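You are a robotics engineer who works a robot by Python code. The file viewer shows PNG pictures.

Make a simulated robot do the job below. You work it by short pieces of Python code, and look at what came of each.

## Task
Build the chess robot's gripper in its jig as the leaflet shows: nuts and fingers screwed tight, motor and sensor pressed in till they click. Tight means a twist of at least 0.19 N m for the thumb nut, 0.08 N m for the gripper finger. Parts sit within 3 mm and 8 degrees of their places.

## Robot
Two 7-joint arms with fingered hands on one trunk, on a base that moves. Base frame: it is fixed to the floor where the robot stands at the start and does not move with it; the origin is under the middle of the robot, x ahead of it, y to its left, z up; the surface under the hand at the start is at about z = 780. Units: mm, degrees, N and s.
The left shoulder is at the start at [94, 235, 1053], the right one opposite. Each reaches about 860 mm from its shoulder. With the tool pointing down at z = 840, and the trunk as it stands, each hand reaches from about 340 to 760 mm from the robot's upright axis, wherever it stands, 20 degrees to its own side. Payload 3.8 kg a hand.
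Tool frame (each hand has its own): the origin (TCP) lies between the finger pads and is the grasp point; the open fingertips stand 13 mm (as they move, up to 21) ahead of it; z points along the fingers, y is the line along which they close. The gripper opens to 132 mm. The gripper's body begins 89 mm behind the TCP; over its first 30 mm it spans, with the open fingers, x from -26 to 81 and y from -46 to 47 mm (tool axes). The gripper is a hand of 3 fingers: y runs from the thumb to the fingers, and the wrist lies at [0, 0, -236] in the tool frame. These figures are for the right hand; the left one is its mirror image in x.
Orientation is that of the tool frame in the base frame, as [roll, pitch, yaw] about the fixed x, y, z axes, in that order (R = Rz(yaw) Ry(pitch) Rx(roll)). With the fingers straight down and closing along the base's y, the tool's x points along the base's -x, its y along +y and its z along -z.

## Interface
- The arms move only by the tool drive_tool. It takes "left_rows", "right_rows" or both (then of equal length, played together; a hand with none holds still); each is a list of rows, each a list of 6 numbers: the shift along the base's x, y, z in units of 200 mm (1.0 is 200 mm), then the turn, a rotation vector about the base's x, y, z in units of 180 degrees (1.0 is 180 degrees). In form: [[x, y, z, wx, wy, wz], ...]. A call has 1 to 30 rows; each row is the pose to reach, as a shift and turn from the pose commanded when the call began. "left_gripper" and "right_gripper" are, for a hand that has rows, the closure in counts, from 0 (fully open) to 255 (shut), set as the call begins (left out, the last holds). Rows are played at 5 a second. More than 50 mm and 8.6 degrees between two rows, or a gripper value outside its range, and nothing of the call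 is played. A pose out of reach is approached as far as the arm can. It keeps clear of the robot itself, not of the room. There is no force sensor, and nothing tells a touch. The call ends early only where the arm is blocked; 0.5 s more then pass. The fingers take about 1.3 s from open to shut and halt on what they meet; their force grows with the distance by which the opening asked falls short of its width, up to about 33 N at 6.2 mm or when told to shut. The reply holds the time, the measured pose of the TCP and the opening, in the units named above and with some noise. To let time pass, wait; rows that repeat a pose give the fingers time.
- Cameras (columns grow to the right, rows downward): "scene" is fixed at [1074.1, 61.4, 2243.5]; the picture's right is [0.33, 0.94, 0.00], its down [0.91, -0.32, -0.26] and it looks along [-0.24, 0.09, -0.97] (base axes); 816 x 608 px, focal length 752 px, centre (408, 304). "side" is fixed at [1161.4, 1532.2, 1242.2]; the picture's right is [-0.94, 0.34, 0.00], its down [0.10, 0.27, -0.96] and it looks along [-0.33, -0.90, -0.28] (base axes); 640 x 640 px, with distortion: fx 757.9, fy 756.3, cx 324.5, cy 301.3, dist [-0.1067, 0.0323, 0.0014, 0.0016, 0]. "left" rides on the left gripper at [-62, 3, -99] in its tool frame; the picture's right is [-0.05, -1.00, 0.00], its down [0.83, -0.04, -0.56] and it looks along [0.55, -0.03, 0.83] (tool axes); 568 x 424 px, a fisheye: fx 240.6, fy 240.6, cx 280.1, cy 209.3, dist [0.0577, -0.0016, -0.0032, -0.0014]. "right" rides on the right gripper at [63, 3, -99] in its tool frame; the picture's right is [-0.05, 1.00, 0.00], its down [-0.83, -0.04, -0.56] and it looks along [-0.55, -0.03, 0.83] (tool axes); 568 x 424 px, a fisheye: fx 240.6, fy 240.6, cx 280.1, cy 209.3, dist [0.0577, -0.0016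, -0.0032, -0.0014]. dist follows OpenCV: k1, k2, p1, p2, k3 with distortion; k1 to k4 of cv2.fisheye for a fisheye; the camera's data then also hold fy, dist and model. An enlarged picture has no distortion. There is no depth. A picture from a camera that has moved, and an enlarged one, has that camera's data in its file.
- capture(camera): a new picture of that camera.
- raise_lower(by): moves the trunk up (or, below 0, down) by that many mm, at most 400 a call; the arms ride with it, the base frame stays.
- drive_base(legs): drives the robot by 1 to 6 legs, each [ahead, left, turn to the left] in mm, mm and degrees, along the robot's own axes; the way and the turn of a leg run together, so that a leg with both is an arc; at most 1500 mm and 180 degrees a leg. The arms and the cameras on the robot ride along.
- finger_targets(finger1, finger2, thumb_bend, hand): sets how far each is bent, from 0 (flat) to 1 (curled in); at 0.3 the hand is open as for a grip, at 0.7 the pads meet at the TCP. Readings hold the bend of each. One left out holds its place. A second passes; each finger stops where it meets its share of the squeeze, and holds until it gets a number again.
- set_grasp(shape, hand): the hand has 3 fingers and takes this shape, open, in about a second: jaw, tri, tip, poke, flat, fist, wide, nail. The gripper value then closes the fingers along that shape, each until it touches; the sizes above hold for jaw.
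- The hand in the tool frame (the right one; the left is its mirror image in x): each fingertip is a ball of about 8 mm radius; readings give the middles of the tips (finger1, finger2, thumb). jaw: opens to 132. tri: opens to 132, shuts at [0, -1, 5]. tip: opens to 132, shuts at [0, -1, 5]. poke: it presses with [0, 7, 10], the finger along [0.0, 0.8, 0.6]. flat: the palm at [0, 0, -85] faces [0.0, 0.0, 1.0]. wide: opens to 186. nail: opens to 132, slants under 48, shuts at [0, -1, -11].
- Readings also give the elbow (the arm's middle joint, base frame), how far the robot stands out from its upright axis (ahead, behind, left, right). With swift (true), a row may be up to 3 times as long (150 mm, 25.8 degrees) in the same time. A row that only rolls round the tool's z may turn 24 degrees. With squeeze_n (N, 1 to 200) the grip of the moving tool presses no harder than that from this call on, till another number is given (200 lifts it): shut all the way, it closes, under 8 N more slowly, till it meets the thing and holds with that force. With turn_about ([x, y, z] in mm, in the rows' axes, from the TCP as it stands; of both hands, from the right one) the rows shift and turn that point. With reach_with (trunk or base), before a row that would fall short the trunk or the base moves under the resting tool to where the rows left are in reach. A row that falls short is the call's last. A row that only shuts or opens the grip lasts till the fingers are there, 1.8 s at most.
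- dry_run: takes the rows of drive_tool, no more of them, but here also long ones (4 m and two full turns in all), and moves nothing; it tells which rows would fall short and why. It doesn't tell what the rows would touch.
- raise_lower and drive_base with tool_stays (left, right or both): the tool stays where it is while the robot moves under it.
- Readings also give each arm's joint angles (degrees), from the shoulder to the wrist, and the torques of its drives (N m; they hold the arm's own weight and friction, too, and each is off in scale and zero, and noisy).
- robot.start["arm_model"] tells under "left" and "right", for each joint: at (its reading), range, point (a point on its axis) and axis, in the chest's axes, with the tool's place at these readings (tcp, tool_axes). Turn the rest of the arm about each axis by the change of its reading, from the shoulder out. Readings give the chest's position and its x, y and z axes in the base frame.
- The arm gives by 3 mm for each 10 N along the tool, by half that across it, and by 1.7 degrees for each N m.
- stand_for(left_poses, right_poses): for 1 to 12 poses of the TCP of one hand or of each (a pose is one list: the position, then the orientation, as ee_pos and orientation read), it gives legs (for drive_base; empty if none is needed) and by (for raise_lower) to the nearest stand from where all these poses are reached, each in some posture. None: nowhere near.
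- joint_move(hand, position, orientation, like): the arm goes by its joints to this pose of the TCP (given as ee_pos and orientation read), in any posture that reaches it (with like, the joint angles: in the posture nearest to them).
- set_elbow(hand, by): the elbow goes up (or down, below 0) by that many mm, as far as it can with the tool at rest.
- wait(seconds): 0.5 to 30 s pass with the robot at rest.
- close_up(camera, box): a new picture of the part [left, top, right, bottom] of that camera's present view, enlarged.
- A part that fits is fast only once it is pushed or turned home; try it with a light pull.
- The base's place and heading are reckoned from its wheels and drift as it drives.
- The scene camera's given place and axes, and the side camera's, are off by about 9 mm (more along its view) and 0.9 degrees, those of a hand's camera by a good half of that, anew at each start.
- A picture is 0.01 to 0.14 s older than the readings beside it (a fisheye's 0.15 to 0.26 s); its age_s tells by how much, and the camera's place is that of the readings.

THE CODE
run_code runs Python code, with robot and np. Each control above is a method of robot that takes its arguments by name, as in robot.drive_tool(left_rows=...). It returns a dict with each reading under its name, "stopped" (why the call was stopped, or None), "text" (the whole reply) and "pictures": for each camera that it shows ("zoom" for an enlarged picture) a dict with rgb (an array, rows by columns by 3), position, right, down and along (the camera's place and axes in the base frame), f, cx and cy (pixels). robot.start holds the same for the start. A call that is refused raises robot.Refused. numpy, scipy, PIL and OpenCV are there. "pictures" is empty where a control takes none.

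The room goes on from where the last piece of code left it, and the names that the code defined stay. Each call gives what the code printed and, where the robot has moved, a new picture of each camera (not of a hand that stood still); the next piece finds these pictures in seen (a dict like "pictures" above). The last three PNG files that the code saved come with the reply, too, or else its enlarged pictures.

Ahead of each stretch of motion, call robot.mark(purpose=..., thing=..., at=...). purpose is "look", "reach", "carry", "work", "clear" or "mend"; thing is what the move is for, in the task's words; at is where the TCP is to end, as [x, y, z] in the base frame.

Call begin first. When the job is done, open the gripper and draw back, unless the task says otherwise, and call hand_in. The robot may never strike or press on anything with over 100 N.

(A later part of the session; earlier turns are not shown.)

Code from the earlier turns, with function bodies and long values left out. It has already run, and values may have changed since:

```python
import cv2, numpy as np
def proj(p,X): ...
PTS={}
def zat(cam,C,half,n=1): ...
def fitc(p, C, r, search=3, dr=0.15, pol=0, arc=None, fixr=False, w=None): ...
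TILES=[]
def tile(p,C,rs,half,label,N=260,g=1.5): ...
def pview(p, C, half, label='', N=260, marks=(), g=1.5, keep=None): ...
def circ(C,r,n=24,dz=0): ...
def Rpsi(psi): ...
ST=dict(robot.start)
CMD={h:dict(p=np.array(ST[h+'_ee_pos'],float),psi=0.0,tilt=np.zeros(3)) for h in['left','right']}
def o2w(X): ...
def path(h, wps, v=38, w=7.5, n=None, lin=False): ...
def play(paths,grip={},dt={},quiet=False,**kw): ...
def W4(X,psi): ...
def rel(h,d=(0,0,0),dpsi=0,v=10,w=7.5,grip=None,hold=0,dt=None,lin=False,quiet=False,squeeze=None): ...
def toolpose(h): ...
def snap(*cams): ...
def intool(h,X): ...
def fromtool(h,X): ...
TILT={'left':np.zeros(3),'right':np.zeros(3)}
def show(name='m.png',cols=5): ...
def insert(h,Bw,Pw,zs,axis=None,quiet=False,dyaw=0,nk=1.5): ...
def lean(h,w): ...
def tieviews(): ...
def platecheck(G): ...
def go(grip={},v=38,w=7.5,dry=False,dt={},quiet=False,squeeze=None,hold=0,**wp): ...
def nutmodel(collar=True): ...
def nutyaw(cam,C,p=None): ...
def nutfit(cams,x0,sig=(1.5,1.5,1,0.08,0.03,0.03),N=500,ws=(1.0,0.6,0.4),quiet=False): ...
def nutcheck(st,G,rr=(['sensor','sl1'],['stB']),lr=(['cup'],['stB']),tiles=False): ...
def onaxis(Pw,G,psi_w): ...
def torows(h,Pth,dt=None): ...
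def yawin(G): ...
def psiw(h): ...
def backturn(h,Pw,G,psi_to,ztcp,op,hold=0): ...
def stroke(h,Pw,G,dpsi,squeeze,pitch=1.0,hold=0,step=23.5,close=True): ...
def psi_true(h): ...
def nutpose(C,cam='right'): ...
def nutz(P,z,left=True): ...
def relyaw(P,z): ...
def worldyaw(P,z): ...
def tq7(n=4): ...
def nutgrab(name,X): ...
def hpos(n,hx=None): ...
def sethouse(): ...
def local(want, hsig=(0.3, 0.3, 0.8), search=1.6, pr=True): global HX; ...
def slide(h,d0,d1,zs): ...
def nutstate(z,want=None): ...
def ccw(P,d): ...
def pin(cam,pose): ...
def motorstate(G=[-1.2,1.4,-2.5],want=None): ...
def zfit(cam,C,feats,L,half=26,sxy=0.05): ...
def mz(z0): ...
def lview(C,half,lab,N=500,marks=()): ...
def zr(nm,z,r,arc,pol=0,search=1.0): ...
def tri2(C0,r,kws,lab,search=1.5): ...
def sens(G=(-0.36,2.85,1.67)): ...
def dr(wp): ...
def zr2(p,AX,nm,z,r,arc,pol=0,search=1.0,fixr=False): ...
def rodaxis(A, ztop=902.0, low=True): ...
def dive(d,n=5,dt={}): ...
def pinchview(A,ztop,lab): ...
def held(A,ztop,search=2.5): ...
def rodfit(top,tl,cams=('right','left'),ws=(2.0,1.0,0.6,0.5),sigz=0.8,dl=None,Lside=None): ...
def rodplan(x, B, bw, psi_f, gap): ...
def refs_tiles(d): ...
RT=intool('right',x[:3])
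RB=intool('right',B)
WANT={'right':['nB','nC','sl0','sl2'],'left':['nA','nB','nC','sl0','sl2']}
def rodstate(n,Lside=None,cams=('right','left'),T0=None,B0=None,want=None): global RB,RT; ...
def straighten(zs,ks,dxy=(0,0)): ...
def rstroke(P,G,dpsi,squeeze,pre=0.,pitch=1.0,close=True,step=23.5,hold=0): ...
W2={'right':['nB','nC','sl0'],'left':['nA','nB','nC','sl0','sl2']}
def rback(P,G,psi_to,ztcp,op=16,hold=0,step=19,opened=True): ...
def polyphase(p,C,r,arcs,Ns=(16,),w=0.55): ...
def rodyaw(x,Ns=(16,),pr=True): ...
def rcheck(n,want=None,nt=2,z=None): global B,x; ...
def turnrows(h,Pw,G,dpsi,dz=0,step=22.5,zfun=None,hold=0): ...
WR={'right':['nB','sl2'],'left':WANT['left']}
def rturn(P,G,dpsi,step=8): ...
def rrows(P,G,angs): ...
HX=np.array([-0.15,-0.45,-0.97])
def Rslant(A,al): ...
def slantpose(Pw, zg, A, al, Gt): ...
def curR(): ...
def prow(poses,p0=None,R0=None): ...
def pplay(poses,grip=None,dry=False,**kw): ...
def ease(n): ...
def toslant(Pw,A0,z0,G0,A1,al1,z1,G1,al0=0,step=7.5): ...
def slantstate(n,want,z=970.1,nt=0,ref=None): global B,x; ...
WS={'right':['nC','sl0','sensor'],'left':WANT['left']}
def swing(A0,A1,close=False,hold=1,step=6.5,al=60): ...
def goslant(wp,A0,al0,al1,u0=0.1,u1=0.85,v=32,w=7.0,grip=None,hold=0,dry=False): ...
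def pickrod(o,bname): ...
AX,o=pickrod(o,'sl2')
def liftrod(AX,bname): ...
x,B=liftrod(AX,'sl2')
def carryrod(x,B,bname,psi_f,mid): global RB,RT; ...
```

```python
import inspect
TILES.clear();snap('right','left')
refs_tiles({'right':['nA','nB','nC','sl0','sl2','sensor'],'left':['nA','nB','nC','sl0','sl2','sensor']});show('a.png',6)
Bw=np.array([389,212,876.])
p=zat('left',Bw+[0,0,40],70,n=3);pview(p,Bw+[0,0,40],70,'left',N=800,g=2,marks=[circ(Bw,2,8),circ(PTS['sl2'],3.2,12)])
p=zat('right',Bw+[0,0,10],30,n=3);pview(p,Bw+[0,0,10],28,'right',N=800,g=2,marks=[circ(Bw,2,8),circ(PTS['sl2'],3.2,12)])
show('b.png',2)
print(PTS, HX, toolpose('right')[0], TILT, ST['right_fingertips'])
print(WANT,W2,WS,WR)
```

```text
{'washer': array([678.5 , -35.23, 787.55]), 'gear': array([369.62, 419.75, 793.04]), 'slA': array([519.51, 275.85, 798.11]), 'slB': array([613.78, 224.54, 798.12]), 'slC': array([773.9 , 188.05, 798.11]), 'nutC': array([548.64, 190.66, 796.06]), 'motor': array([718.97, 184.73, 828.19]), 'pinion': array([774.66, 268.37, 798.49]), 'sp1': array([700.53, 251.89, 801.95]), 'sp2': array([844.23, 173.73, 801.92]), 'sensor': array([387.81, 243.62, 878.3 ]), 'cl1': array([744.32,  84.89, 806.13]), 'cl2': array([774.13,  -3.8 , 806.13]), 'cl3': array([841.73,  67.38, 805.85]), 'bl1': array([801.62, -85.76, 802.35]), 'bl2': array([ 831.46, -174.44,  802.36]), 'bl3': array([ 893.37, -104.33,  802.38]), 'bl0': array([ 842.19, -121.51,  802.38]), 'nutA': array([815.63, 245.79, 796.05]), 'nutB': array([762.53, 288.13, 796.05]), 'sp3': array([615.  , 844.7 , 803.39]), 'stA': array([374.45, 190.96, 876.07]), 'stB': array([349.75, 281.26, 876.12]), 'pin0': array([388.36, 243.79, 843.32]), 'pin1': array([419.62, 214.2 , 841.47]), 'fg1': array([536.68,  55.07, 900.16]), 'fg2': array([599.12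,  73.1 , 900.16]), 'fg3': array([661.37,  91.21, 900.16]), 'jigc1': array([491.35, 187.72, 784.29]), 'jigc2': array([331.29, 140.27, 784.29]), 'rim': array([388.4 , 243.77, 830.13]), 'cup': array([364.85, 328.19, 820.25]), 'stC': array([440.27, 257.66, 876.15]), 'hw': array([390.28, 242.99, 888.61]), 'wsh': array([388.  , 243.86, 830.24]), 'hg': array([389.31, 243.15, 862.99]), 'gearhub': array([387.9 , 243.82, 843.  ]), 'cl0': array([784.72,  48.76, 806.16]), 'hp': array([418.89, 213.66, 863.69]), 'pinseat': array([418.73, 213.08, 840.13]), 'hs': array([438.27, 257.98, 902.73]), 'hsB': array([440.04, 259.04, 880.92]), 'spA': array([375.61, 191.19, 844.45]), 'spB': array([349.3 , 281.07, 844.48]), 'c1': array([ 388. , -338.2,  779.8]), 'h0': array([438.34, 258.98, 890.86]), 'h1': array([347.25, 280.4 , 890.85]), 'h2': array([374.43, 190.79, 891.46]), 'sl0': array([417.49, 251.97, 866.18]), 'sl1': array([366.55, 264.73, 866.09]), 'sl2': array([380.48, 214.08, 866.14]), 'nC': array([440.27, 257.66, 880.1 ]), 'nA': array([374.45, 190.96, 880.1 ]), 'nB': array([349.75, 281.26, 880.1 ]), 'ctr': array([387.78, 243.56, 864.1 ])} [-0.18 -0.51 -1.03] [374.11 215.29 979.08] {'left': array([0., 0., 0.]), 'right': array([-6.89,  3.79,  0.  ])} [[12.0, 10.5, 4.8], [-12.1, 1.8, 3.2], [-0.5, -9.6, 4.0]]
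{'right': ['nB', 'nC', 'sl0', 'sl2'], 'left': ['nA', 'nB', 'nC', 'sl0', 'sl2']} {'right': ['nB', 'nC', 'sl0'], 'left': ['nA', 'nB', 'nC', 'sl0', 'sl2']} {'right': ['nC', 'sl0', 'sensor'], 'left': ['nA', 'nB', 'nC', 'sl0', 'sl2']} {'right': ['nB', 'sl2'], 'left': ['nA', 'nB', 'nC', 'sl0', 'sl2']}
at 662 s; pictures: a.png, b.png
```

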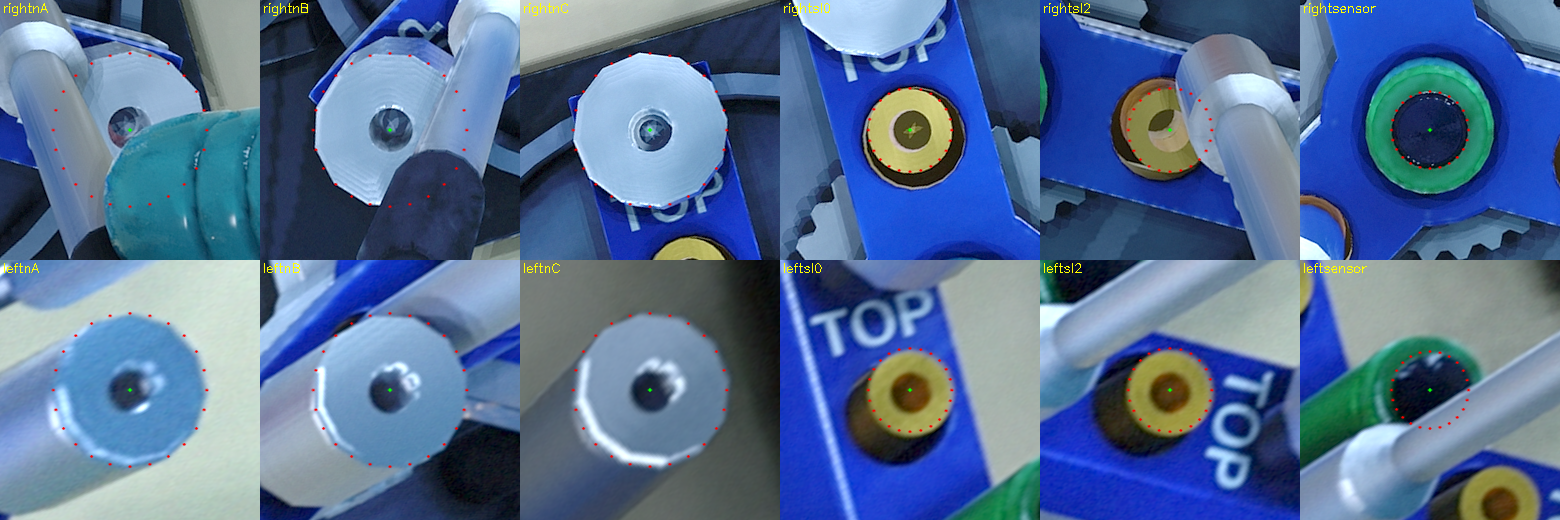

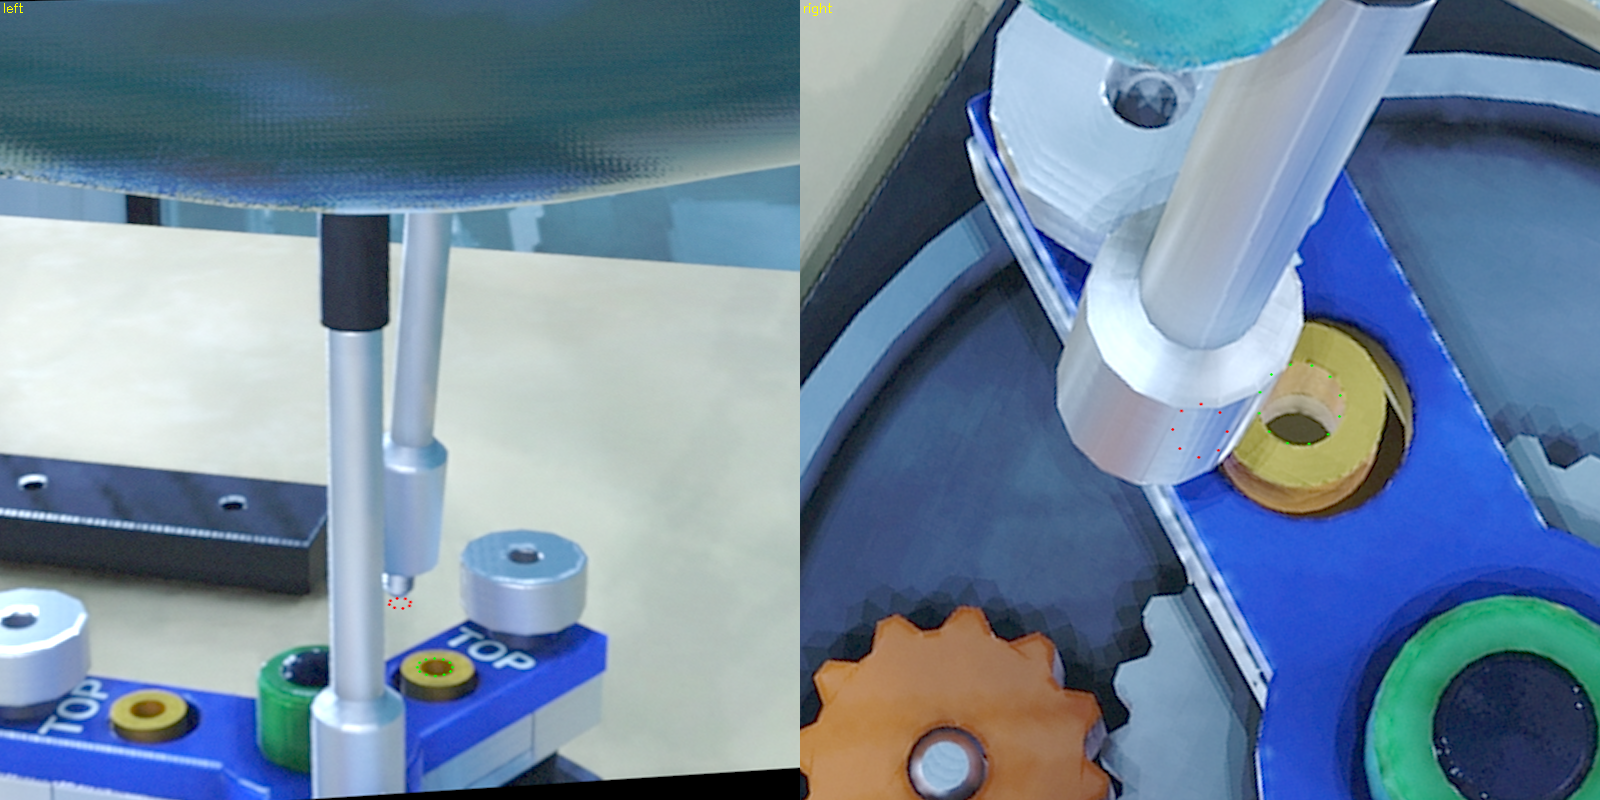

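```python
TILES.clear();local({'right':['nC','sl0','sensor'],'left':['nA','nB','nC','sl0','sl2']},search=1.6);TILES.clear()
T0=fromtool('right',[5.5,1,-8]);print('T0',T0)
p=zat('right',T0-[0,0,82],30,n=3);g=T0+(np.array([389,212,876.])-T0)*82/112.3;print(g)
C3,r3,e3=fitc(p,g,6.96,search=6,arc=(0,125),fixr=True,pol=1);tile(p,C3,[r3],12,'collar e%.2f'%e3,N=400,g=2);print(C3)
p=zat('right',T0-[0,0,10],28,n=3);pview(p,T0-[0,0,10],22,'top',N=400,g=2,marks=[circ(T0,3),circ(T0-[0,0,4],5)])
a=(T0-C3)/np.linalg.norm(T0-C3);print(a)
x,B=rodfit(T0,a[:2],Lside=97);show('a.png',4);print(x,B,intool('right',x[:3]),intool('right',B))
```

```text
housing [-0.19 -0.55 -1.05] off: [] median 0.08
T0 [378.74 217.34 987.33]
[386.23 213.44 906.04]
[388.03 210.45 906.04]
[-0.11  0.08  0.99]
top [378.65 216.36 987.1 ] tip [391.65 208.35 875.84] lean deg [-6.69  4.12] | in tool top [ 4.99  1.82 -7.7 ] tip [  6.57   1.29 104.59]
[378.65 216.36 987.1   -0.12   0.07] [391.65 208.35 875.84] [ 4.99  1.82 -7.7 ] [  6.57   1.29 104.59]
at 662 s; pictures: a.png
```

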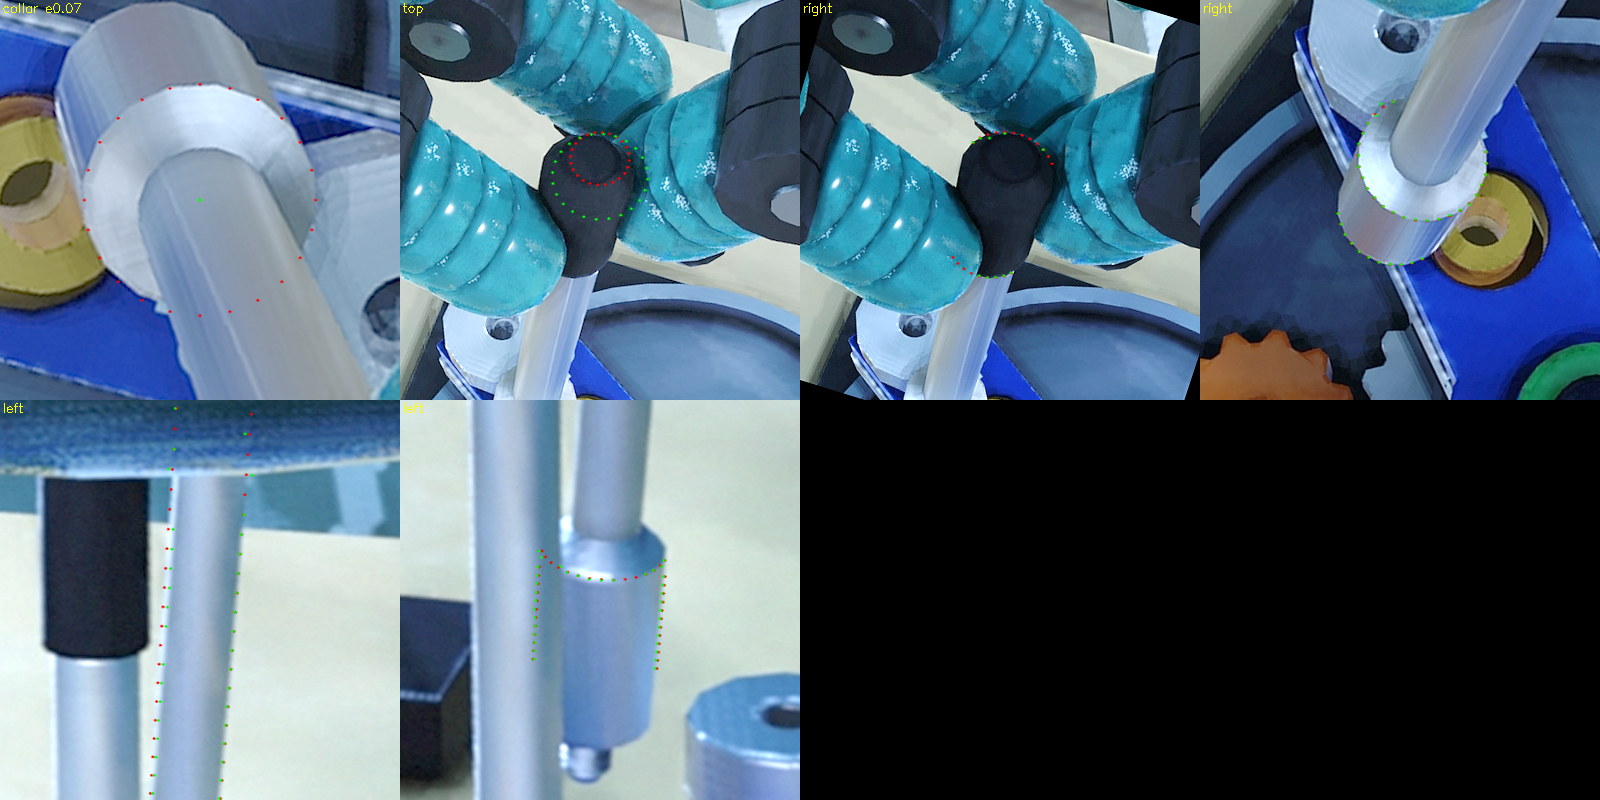

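```python
RT=intool('right',x[:3]);RB=intool('right',B);P=PTS['sl2'].copy()
robot.mark(purpose='carry',thing='gripper finger',at=[float(P[0]-5),float(P[1]),968.])
insert('right',B,P,[0.5,1.5,3,4.5,5.5,5.5,5.5,5.5],axis=x[:3]-B,nk=4)
TILES.clear();W3={'right':['nC','sl0','sensor'],'left':['nA','nB','nC','sl0']}
x,B=rodstate('sl2',Lside=97,want=W3);print(TILT)
p=zat('left',P+[0,0,10],25,n=3);pview(p,P+[0,0,10],22,'left',N=400,g=2,marks=[circ(B,2,8),circ(P,3.2,12)])
refs_tiles({'right':['nC','sl0','sensor']});show('a.png',4)
```

```text
right tcp [374.05 213.66 973.4 ] psi 206.80 err [-0.92 -0.17 -0.13] tilt [-0.27 -0.36] open 0.2
   q [132.0, 63.6, -68.5, 123.6, 116.7, -94.8, -152.7] tq [12.22, 2.01, 4.91, -1.76, 0.01, -0.1, -0.16] tips [[12.0, 10.5, 4.8], [-12.1, 1.8, 3.2], [-0.5, -9.6, 4.0]] elbow [580.5, 13.3, 1173.1]
housing [-0.22 -0.44 -1.13] off: [] median 0.08
top [379.42 213.52 980.1 ] tip [381.14 213.95 867.81] lean deg [-0.88 -0.22] | in tool top [ 4.63  1.82 -7.2 ] tip [  7.1    1.68 105.08]
tip-boss [ 0.75 -0.21  1.68] top-boss [ -0.97  -0.64 113.96] gap 9.96 arm err [-0.56 -0.62 -0.61]
{'left': array([0., 0., 0.]), 'right': array([-0.38, -0.5 ,  0.  ])}
at 664 s; pictures: scene, right, side, a.png
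```

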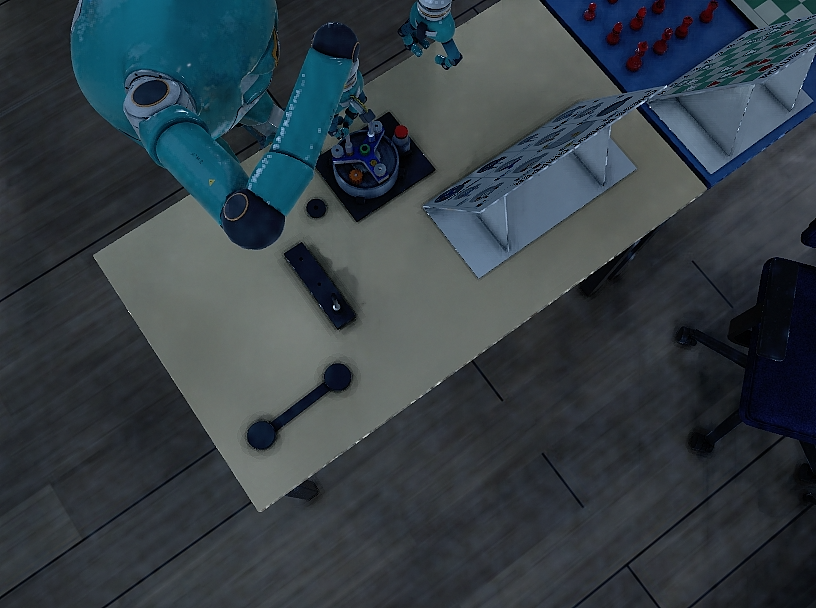

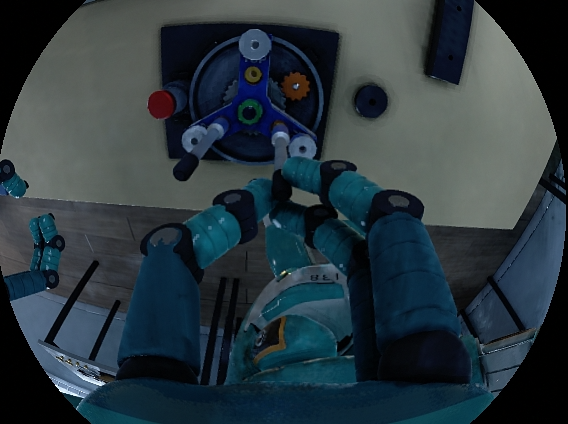

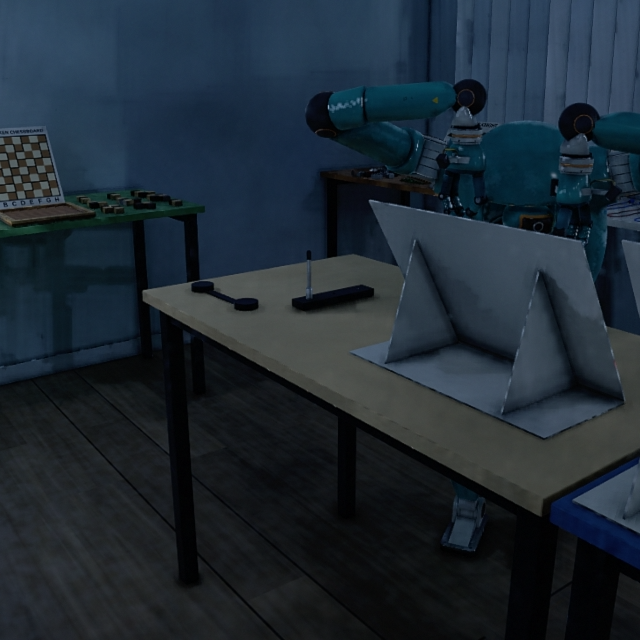

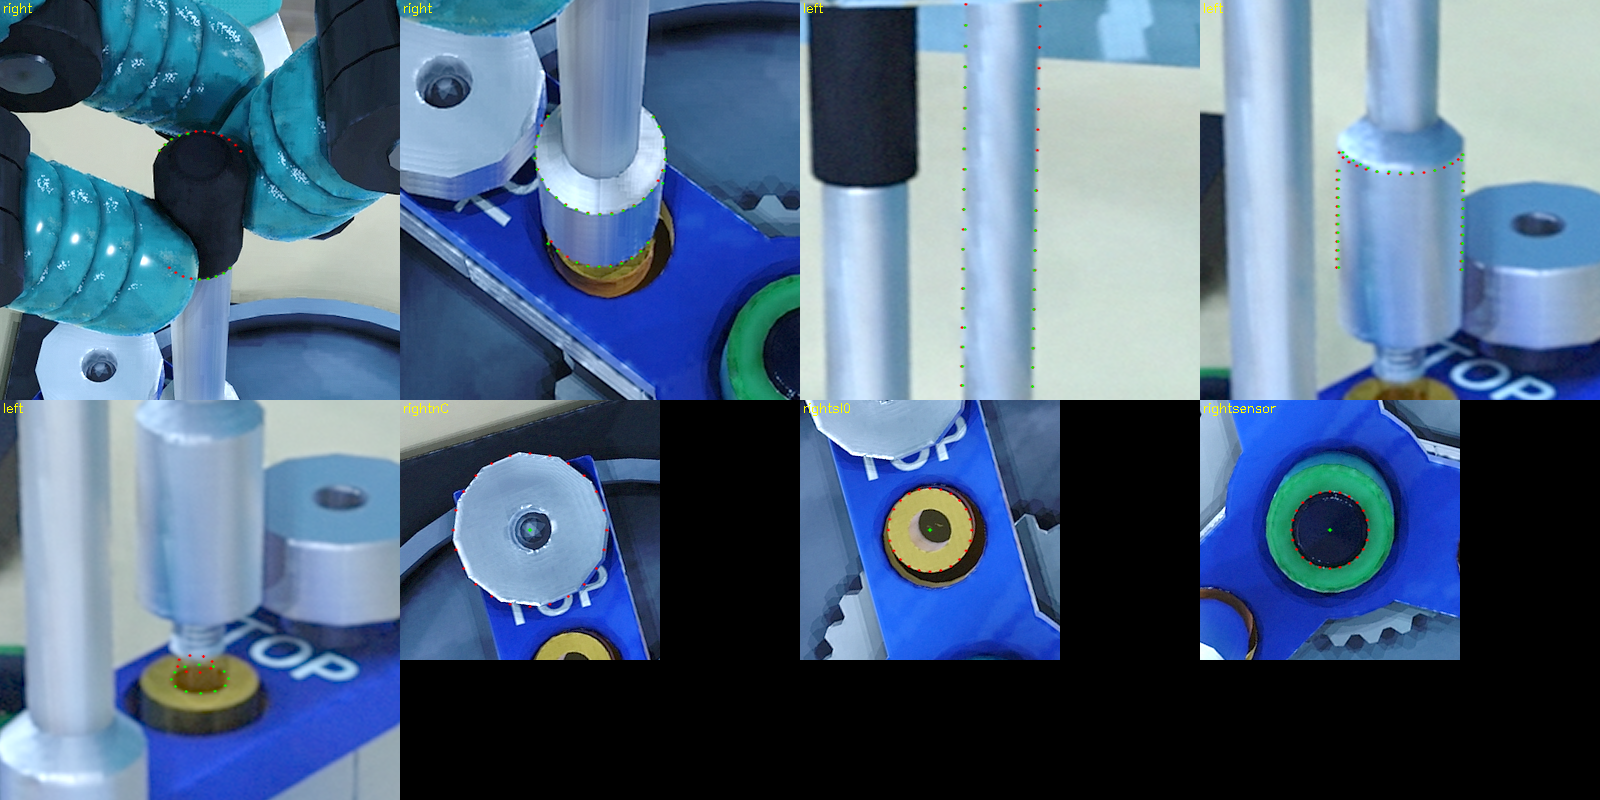

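```python
P=PTS['sl2'].copy();e=toolpose('right')[0]-o2w(CMD['right']['p'])
insert('right',B,P+0.3*e*[1,1,0],[0.2,1.0,2.4,3.7,4.3,4.3,4.3],nk=1.5)
TILES.clear();x,B=rodstate('sl2',Lside=97,want=W3)
p=zat('left',P+[0,0,6],25,n=3);pview(p,P+[0,0,6],16,'left',N=400,g=2,marks=[circ(B,2,8),circ(P,3.2,12)]);show('a.png',5)
```

```text
right tcp [373.09 214.7  969.4 ] psi 206.80 err [-1.    0.83  0.17] tilt [-0.27 -0.36] open 0.2
   q [131.6, 63.4, -68.6, 123.9, 116.3, -94.5, -152.5] tq [12.77, 3.02, 4.98, -1.7, 0.04, -0.03, -0.13] tips [[12.0, 10.5, 4.8], [-12.1, 1.8, 3.2], [-0.5, -9.6, 4.0]] elbow [581.5, 14.0, 1170.9]
housing [-0.24 -0.49 -1.07] off: [] median 0.08
top [378.72 213.72 976.29] tip [380.42 214.12 864.  ] lean deg [-0.87 -0.21] | in tool top [ 4.54  1.76 -7.09] tip [  7.07   1.64 105.18]
tip-boss [ 0.02  0.02 -2.13] top-boss [ -1.68  -0.39 110.16] gap 6.16 arm err [-0.24 -0.46 -0.  ]
at 665 s; pictures: scene, right, side, a.png
```

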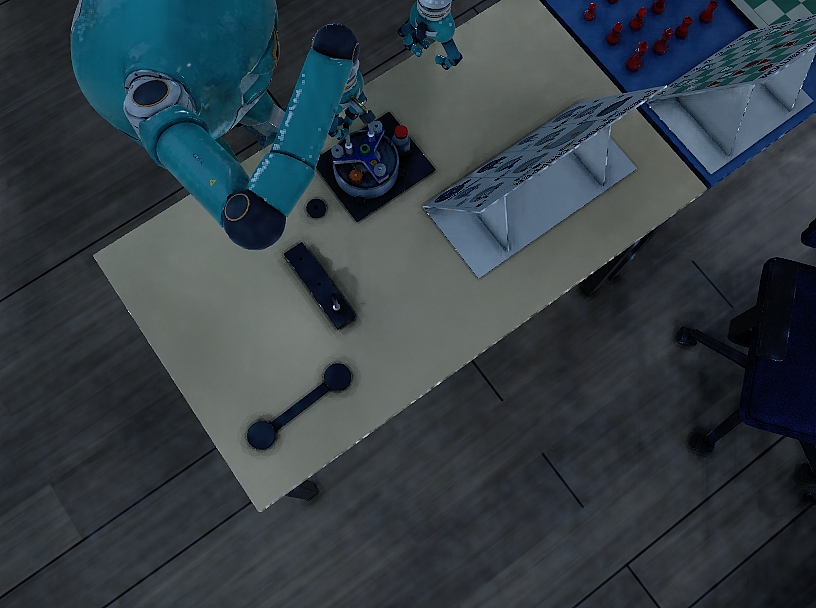

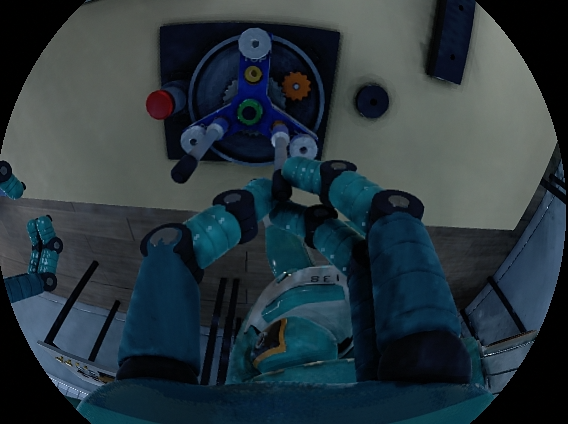

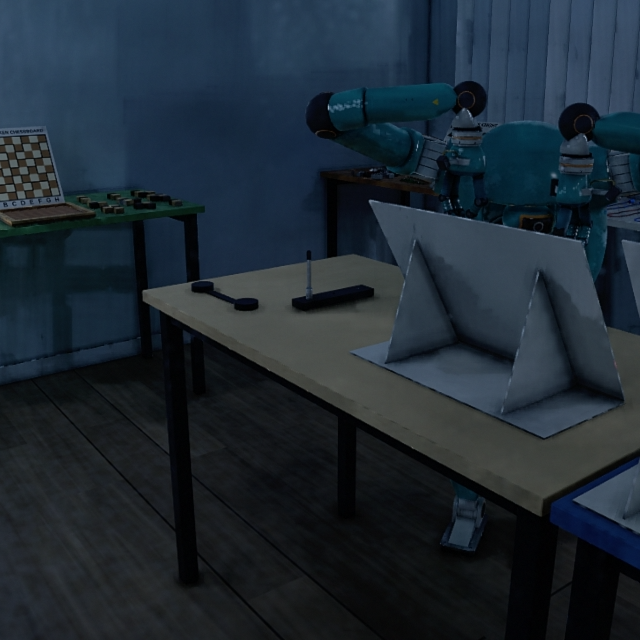

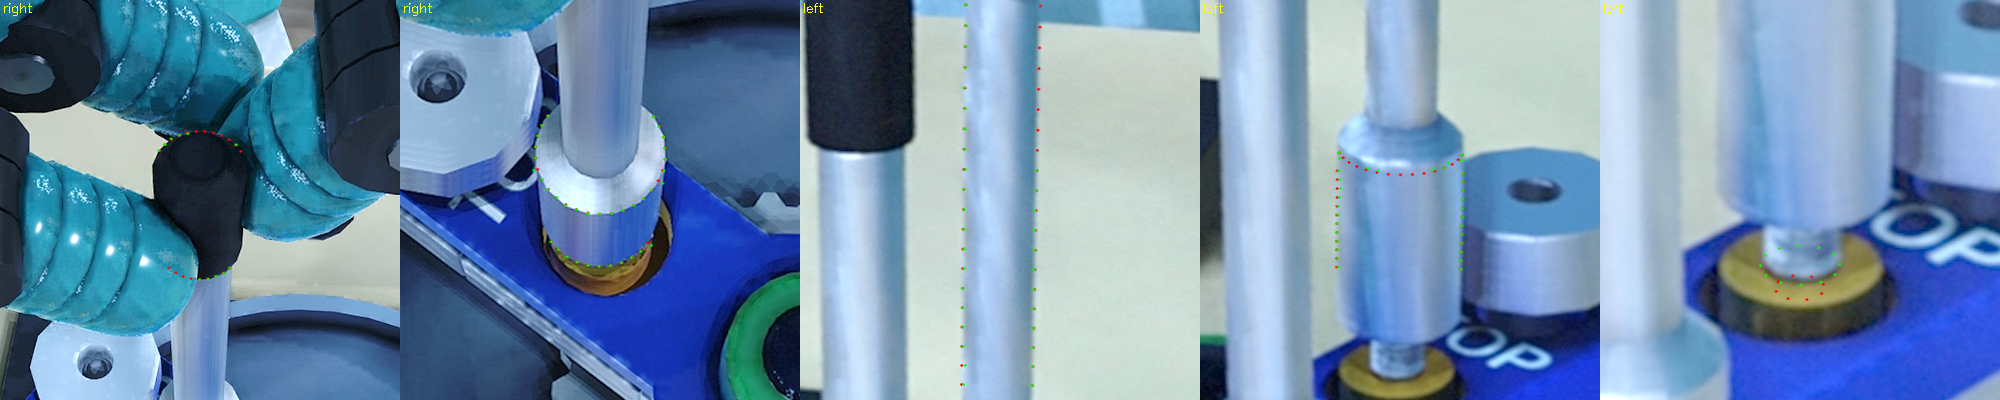

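```python
robot.mark(purpose='work',thing='gripper finger',at=[float(P[0]-4),float(P[1]),965.])
straighten([1,2,3,3.5,3.5,3.5,3.5],[0,.2,.6,.95,1,1,1],dxy=(1.4,0.15))
TILES.clear();x,B=rodstate('sl2',Lside=97,want=W3);o=rodyaw(x);print(psi_true('right'),TILT,CMD['right'])
p=zat('left',P+[0,0,6],25,n=3);pview(p,P+[0,0,6],16,'left',N=400,g=2,marks=[circ(B,2,8),circ(P,3.2,12)]);show('a.png',5)
```

```text
right tcp [375.06 213.73 966.3 ] psi 206.70 err [-0.38 -0.22  0.6 ] tilt [-0.22 -0.  ] open 0.2
   q [131.1, 63.9, -68.6, 124.6, 115.5, -94.0, -152.4] tq [12.57, 2.92, 5.32, -1.91, 0.12, -0.02, -0.04] tips [[12.0, 10.5, 4.8], [-12.1, 1.8, 3.2], [-0.5, -9.6, 4.0]] elbow [583.3, 13.2, 1166.9]
housing [-0.24 -0.5  -1.05] off: [] median 0.09
top [380.8  213.51 972.84] tip [380.89 213.92 860.54] lean deg [-0.04 -0.21] | in tool top [ 4.95  1.83 -7.46] tip [  5.4    1.68 104.84]
tip-boss [ 0.48 -0.17 -5.59] top-boss [  0.4   -0.58 106.71] gap 2.71 arm err [ 0.08 -0.83 -0.31]
yaw collar [(16, 0.052, 14.7, 0.014)] rim [(16, 0.018, 15.5, 0.041)] low [(16, 0.031, 14.2, 0.007)]
-155.25216793218186 {'left': array([0., 0., 0.]), 'right': array([0., 0., 0.])} {'p': array([359.28, 207.42, 965.7 ]), 'psi': np.float64(207.01095374574396), 'tilt': array([0., 0., 0.])}
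at 667 s; pictures: scene, right, side, a.png
```

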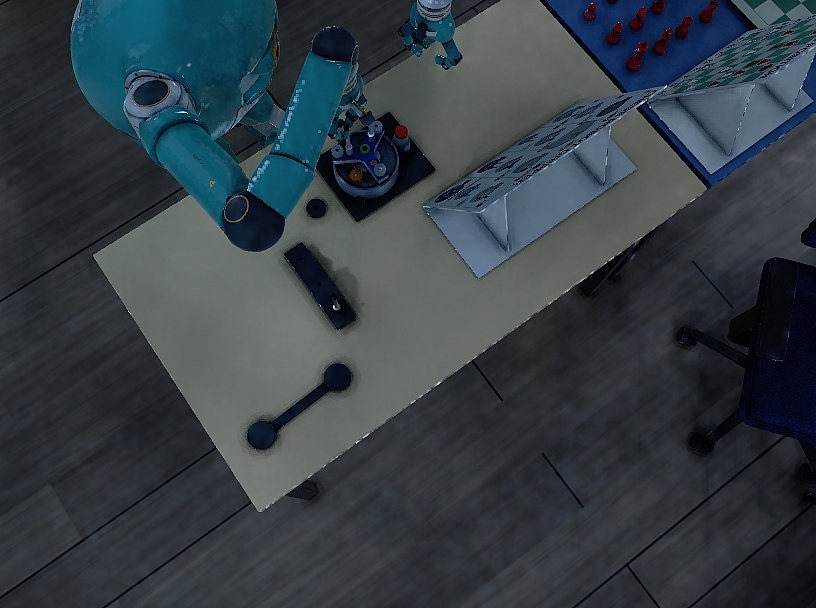

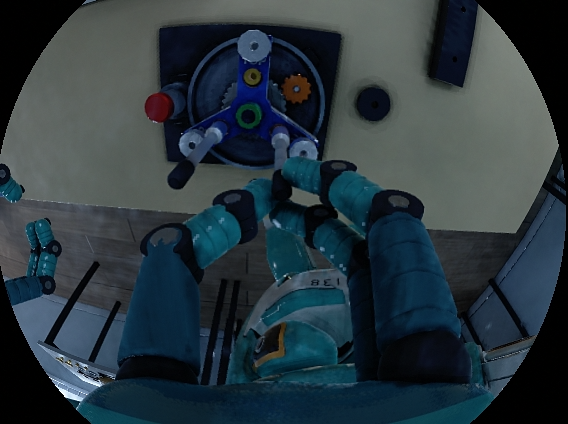

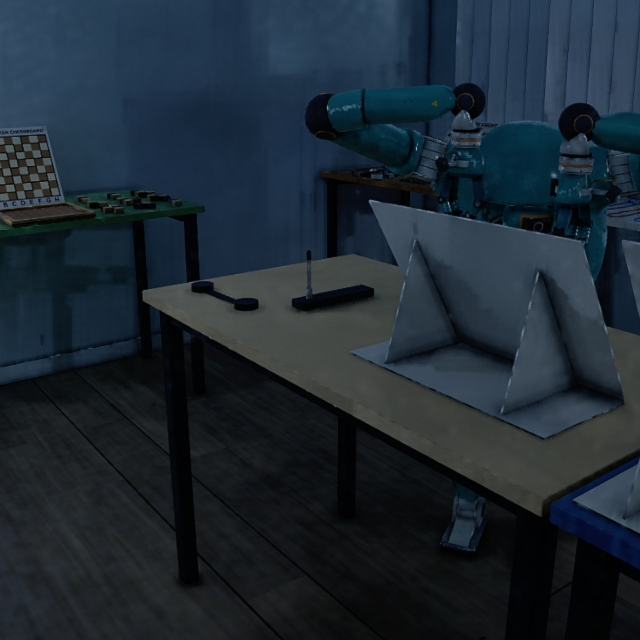

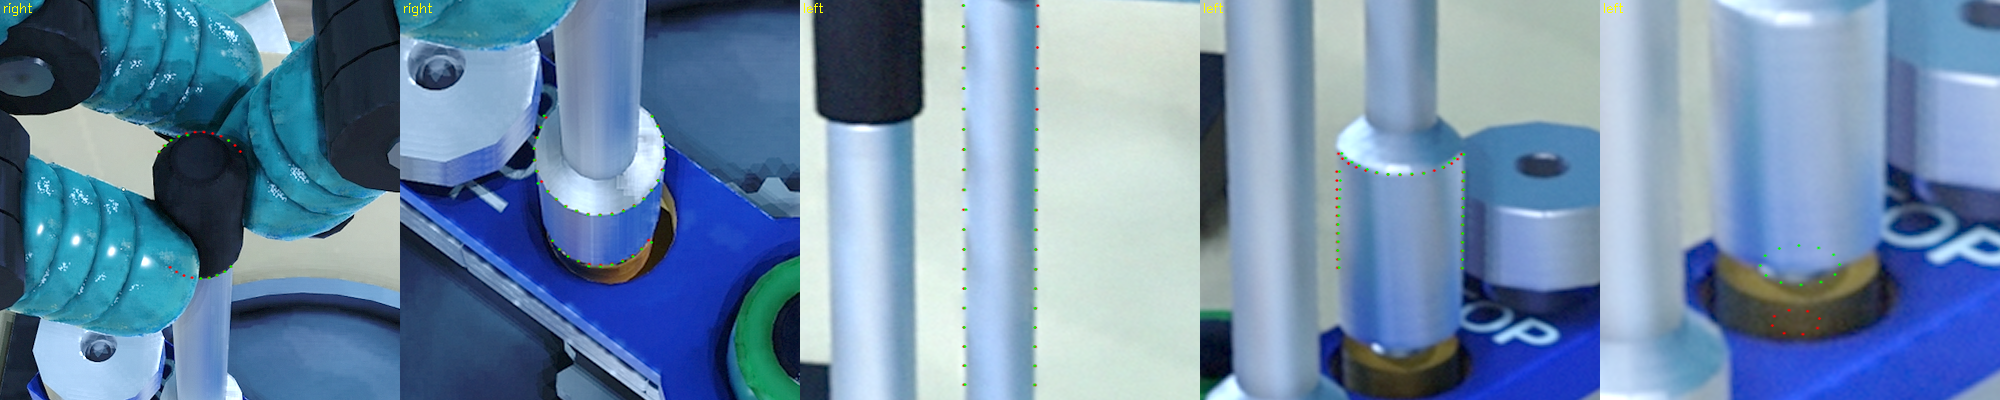

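```python
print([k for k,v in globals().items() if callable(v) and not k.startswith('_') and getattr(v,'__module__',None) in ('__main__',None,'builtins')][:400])
TILES.clear();snap('right')
def planeview(xp,y0,z0,half,N=700,lab=''):
    C=fromtool('right',[xp,y0,z0]);p=zat('right',C,half*1.3,n=2)
    yy,zz=np.meshgrid(np.linspace(y0-half,y0+half,N),np.linspace(z0-half,z0+half,N));t,R=toolpose('right')
    X=t+np.stack([np.full_like(yy,xp),yy,zz],-1).reshape(-1,3)@R.T
    uv=proj(p,X).reshape(N,N,2).astype(np.float32);im=np.clip(cv2.remap(np.asarray(p['rgb'],np.float32),uv[...,0],uv[...,1],cv2.INTER_CUBIC),0,255)
    im=np.ascontiguousarray(((im/max(np.percentile(im,99.5),30)).clip(0,1)**(1/2)*255).astype(np.uint8))
    f=lambda y,z:(int((y-y0+half)/(2*half)*N),int((z-z0+half)/(2*half)*N))
    for y in range(-90,91,10): cv2.line(im,f(y,z0-half),f(y,z0+half),(255,255,0),1);cv2.putText(im,str(y),(f(y,0)[0]+2,12),0,0.4,(255,255,255),1)
    for z in range(-90,91,10): cv2.line(im,f(y0-half,z),f(y0+half,z),(255,255,0),1);cv2.putText(im,str(z),(2,f(0,z)[1]-2),0,0.4,(255,255,255),1)
    cv2.putText(im,lab,(30,30),0,0.6,(255,0,0),2);TILES.append(im)
planeview(9,-35,-15,40,lab='thumb x=9');planeview(21,35,-15,40,lab='finger1 x=21');show('a.png',2)
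print(intool('right',[366.85,264.35,970.1]))
```

```text
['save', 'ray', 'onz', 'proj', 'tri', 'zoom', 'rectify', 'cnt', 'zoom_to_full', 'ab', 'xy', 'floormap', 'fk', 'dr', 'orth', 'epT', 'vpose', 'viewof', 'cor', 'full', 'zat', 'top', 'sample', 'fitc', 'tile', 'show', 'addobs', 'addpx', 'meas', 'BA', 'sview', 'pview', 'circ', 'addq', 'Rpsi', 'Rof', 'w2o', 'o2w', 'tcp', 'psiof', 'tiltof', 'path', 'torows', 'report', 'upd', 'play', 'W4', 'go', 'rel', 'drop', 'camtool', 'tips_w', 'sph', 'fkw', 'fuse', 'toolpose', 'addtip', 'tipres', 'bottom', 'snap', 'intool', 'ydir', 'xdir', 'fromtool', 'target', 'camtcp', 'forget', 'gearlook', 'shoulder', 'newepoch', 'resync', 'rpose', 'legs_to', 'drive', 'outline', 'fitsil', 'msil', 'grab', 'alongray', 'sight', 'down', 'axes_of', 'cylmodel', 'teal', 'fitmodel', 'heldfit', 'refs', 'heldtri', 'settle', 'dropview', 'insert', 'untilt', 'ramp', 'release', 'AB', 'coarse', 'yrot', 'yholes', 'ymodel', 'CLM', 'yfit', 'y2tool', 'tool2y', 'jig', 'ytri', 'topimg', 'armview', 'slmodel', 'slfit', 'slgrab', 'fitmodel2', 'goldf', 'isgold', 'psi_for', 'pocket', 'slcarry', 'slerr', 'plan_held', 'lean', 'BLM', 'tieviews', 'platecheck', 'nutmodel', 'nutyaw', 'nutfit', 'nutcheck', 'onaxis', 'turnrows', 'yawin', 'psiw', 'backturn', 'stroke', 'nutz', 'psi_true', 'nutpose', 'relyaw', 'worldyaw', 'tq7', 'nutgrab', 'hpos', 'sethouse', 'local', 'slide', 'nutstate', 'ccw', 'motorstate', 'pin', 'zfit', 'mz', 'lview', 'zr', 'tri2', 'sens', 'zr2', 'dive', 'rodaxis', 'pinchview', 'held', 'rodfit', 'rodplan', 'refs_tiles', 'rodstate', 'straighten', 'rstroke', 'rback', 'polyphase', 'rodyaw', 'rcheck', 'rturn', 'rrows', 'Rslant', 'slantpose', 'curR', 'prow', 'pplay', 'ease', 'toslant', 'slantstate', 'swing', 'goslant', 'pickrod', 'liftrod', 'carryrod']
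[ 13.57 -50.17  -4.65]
at 667 s; pictures: a.png
```

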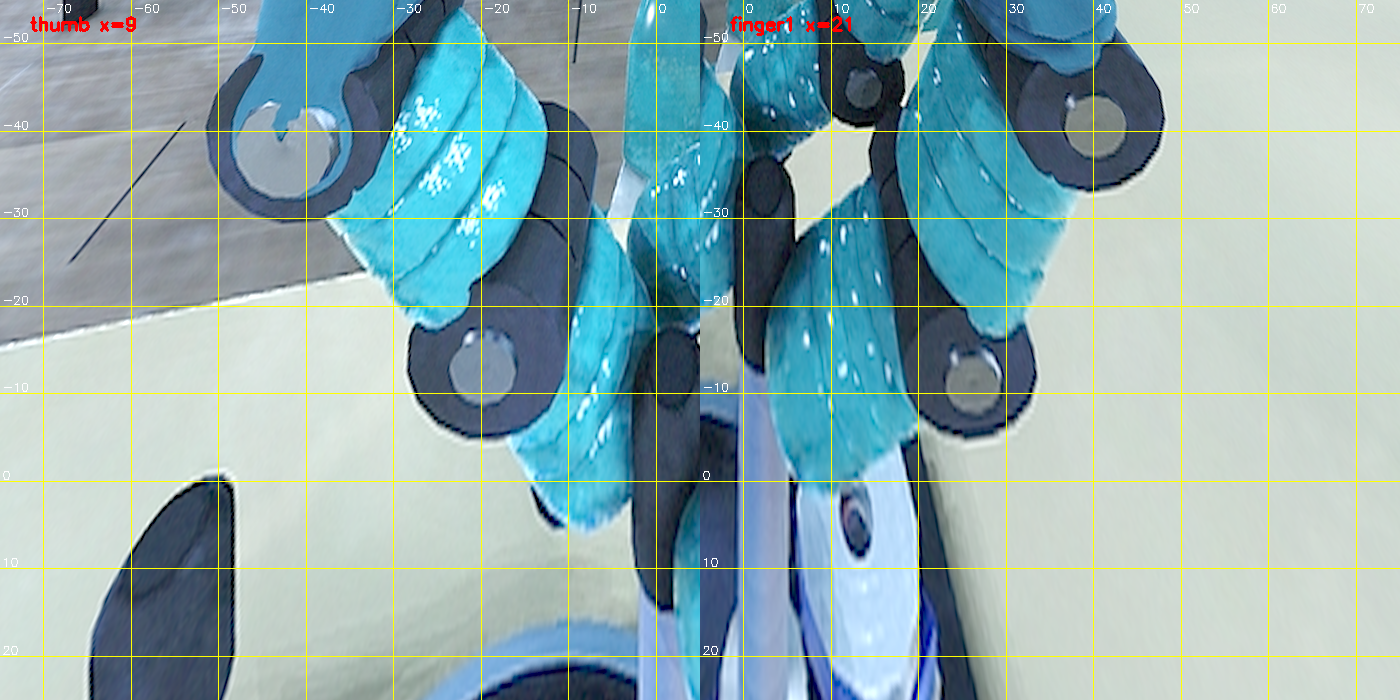

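```python
P=PTS['sl2'].copy()+[0.15,0,0];G=np.array([5.0,1.8])
print(onaxis(P,G,psiw('right')),o2w(CMD['right']['p']))
rstroke(P,G,-316,18,pre=0.9,close=False,hold=3,step=14)
TILES.clear();snap('right','left')
refs_tiles({'right':['nA','nB','nC','sl0','sensor']});show('a.png',6)
```

```text
[375.26 213.61] [375.44 213.94 965.7 ]
t 5.5 psi -111 j7 155.5 tq7 -0.09 [[12.0, 10.5, 4.8], [-12.0, 1.9, 1.7], [-0.4, -8.4, 3.0]] err [-0.55 -0.22  0.38]
at 672 s; pictures: scene, right, side, a.png
```

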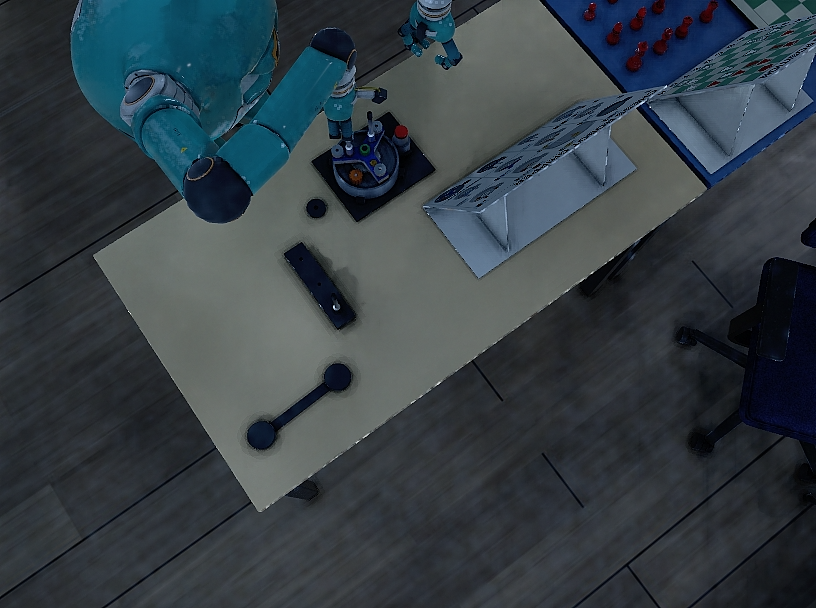

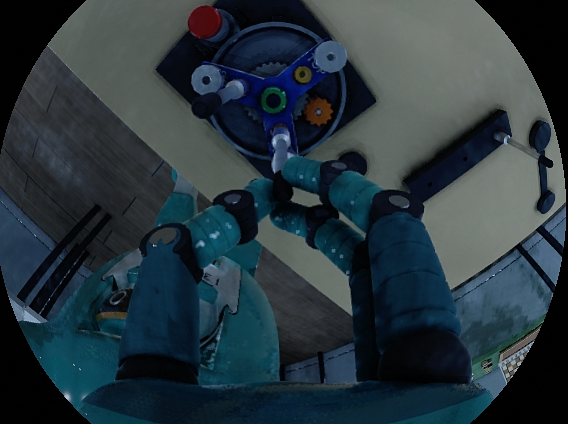

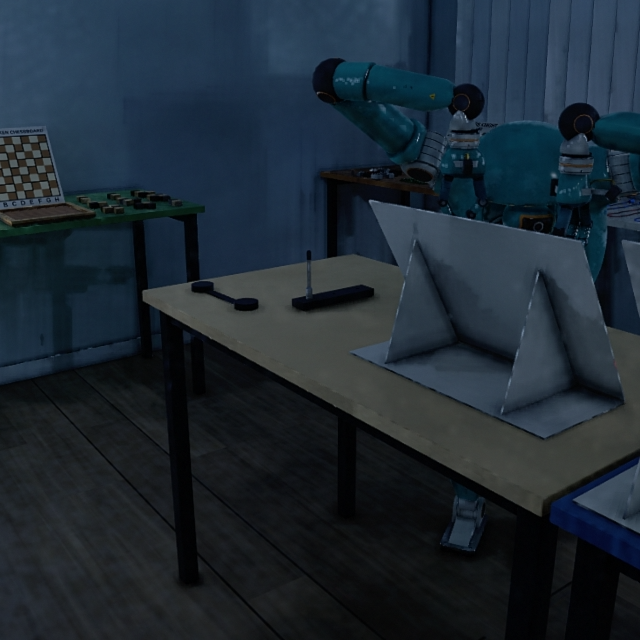

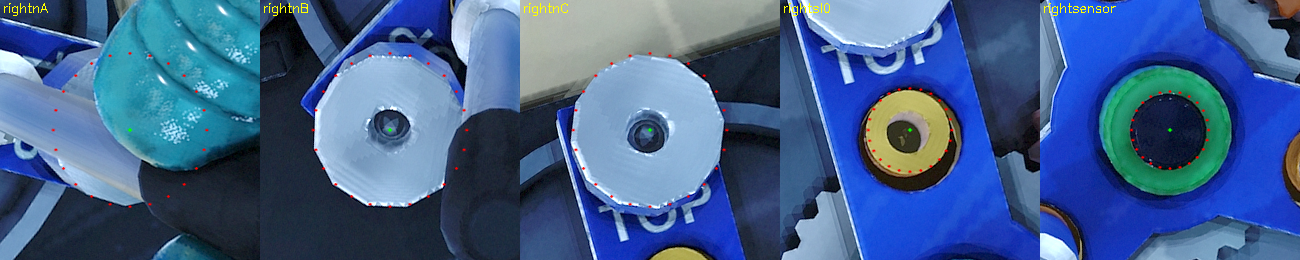

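```python
TILES.clear();x,B=rodstate('sl2',Lside=97,want=W3,T0=np.array([*P[:2],972]),B0=np.array([*P[:2],972-112.3]));o=rodyaw(x);print(psi_true('right'),o2w(CMD['right']['p']))
pinchview(P,x[2],'pinch');show('a.png',3)
```

```text
housing [-0.28 -0.45 -1.  ] off: [] median 0.09
top [380.77 213.21 971.61] tip [380.68 214.16 859.32] lean deg [ 0.05 -0.49] | in tool top [ 4.56  2.28 -7.81] tip [  5.02   1.99 104.48]
tip-boss [ 0.28  0.03 -6.82] top-boss [  0.38  -0.93 105.48] gap 1.48 arm err [-0.07 -0.27 -0.14]
yaw collar [(16, 0.049, 20.1, 0.017)] rim [(16, 0.021, 22.0, 0.04)] low [(16, 0.034, 20.1, 0.01)]
-111.03598775750014 [377.08 210.07 963.92]
at 672 s; pictures: a.png
```

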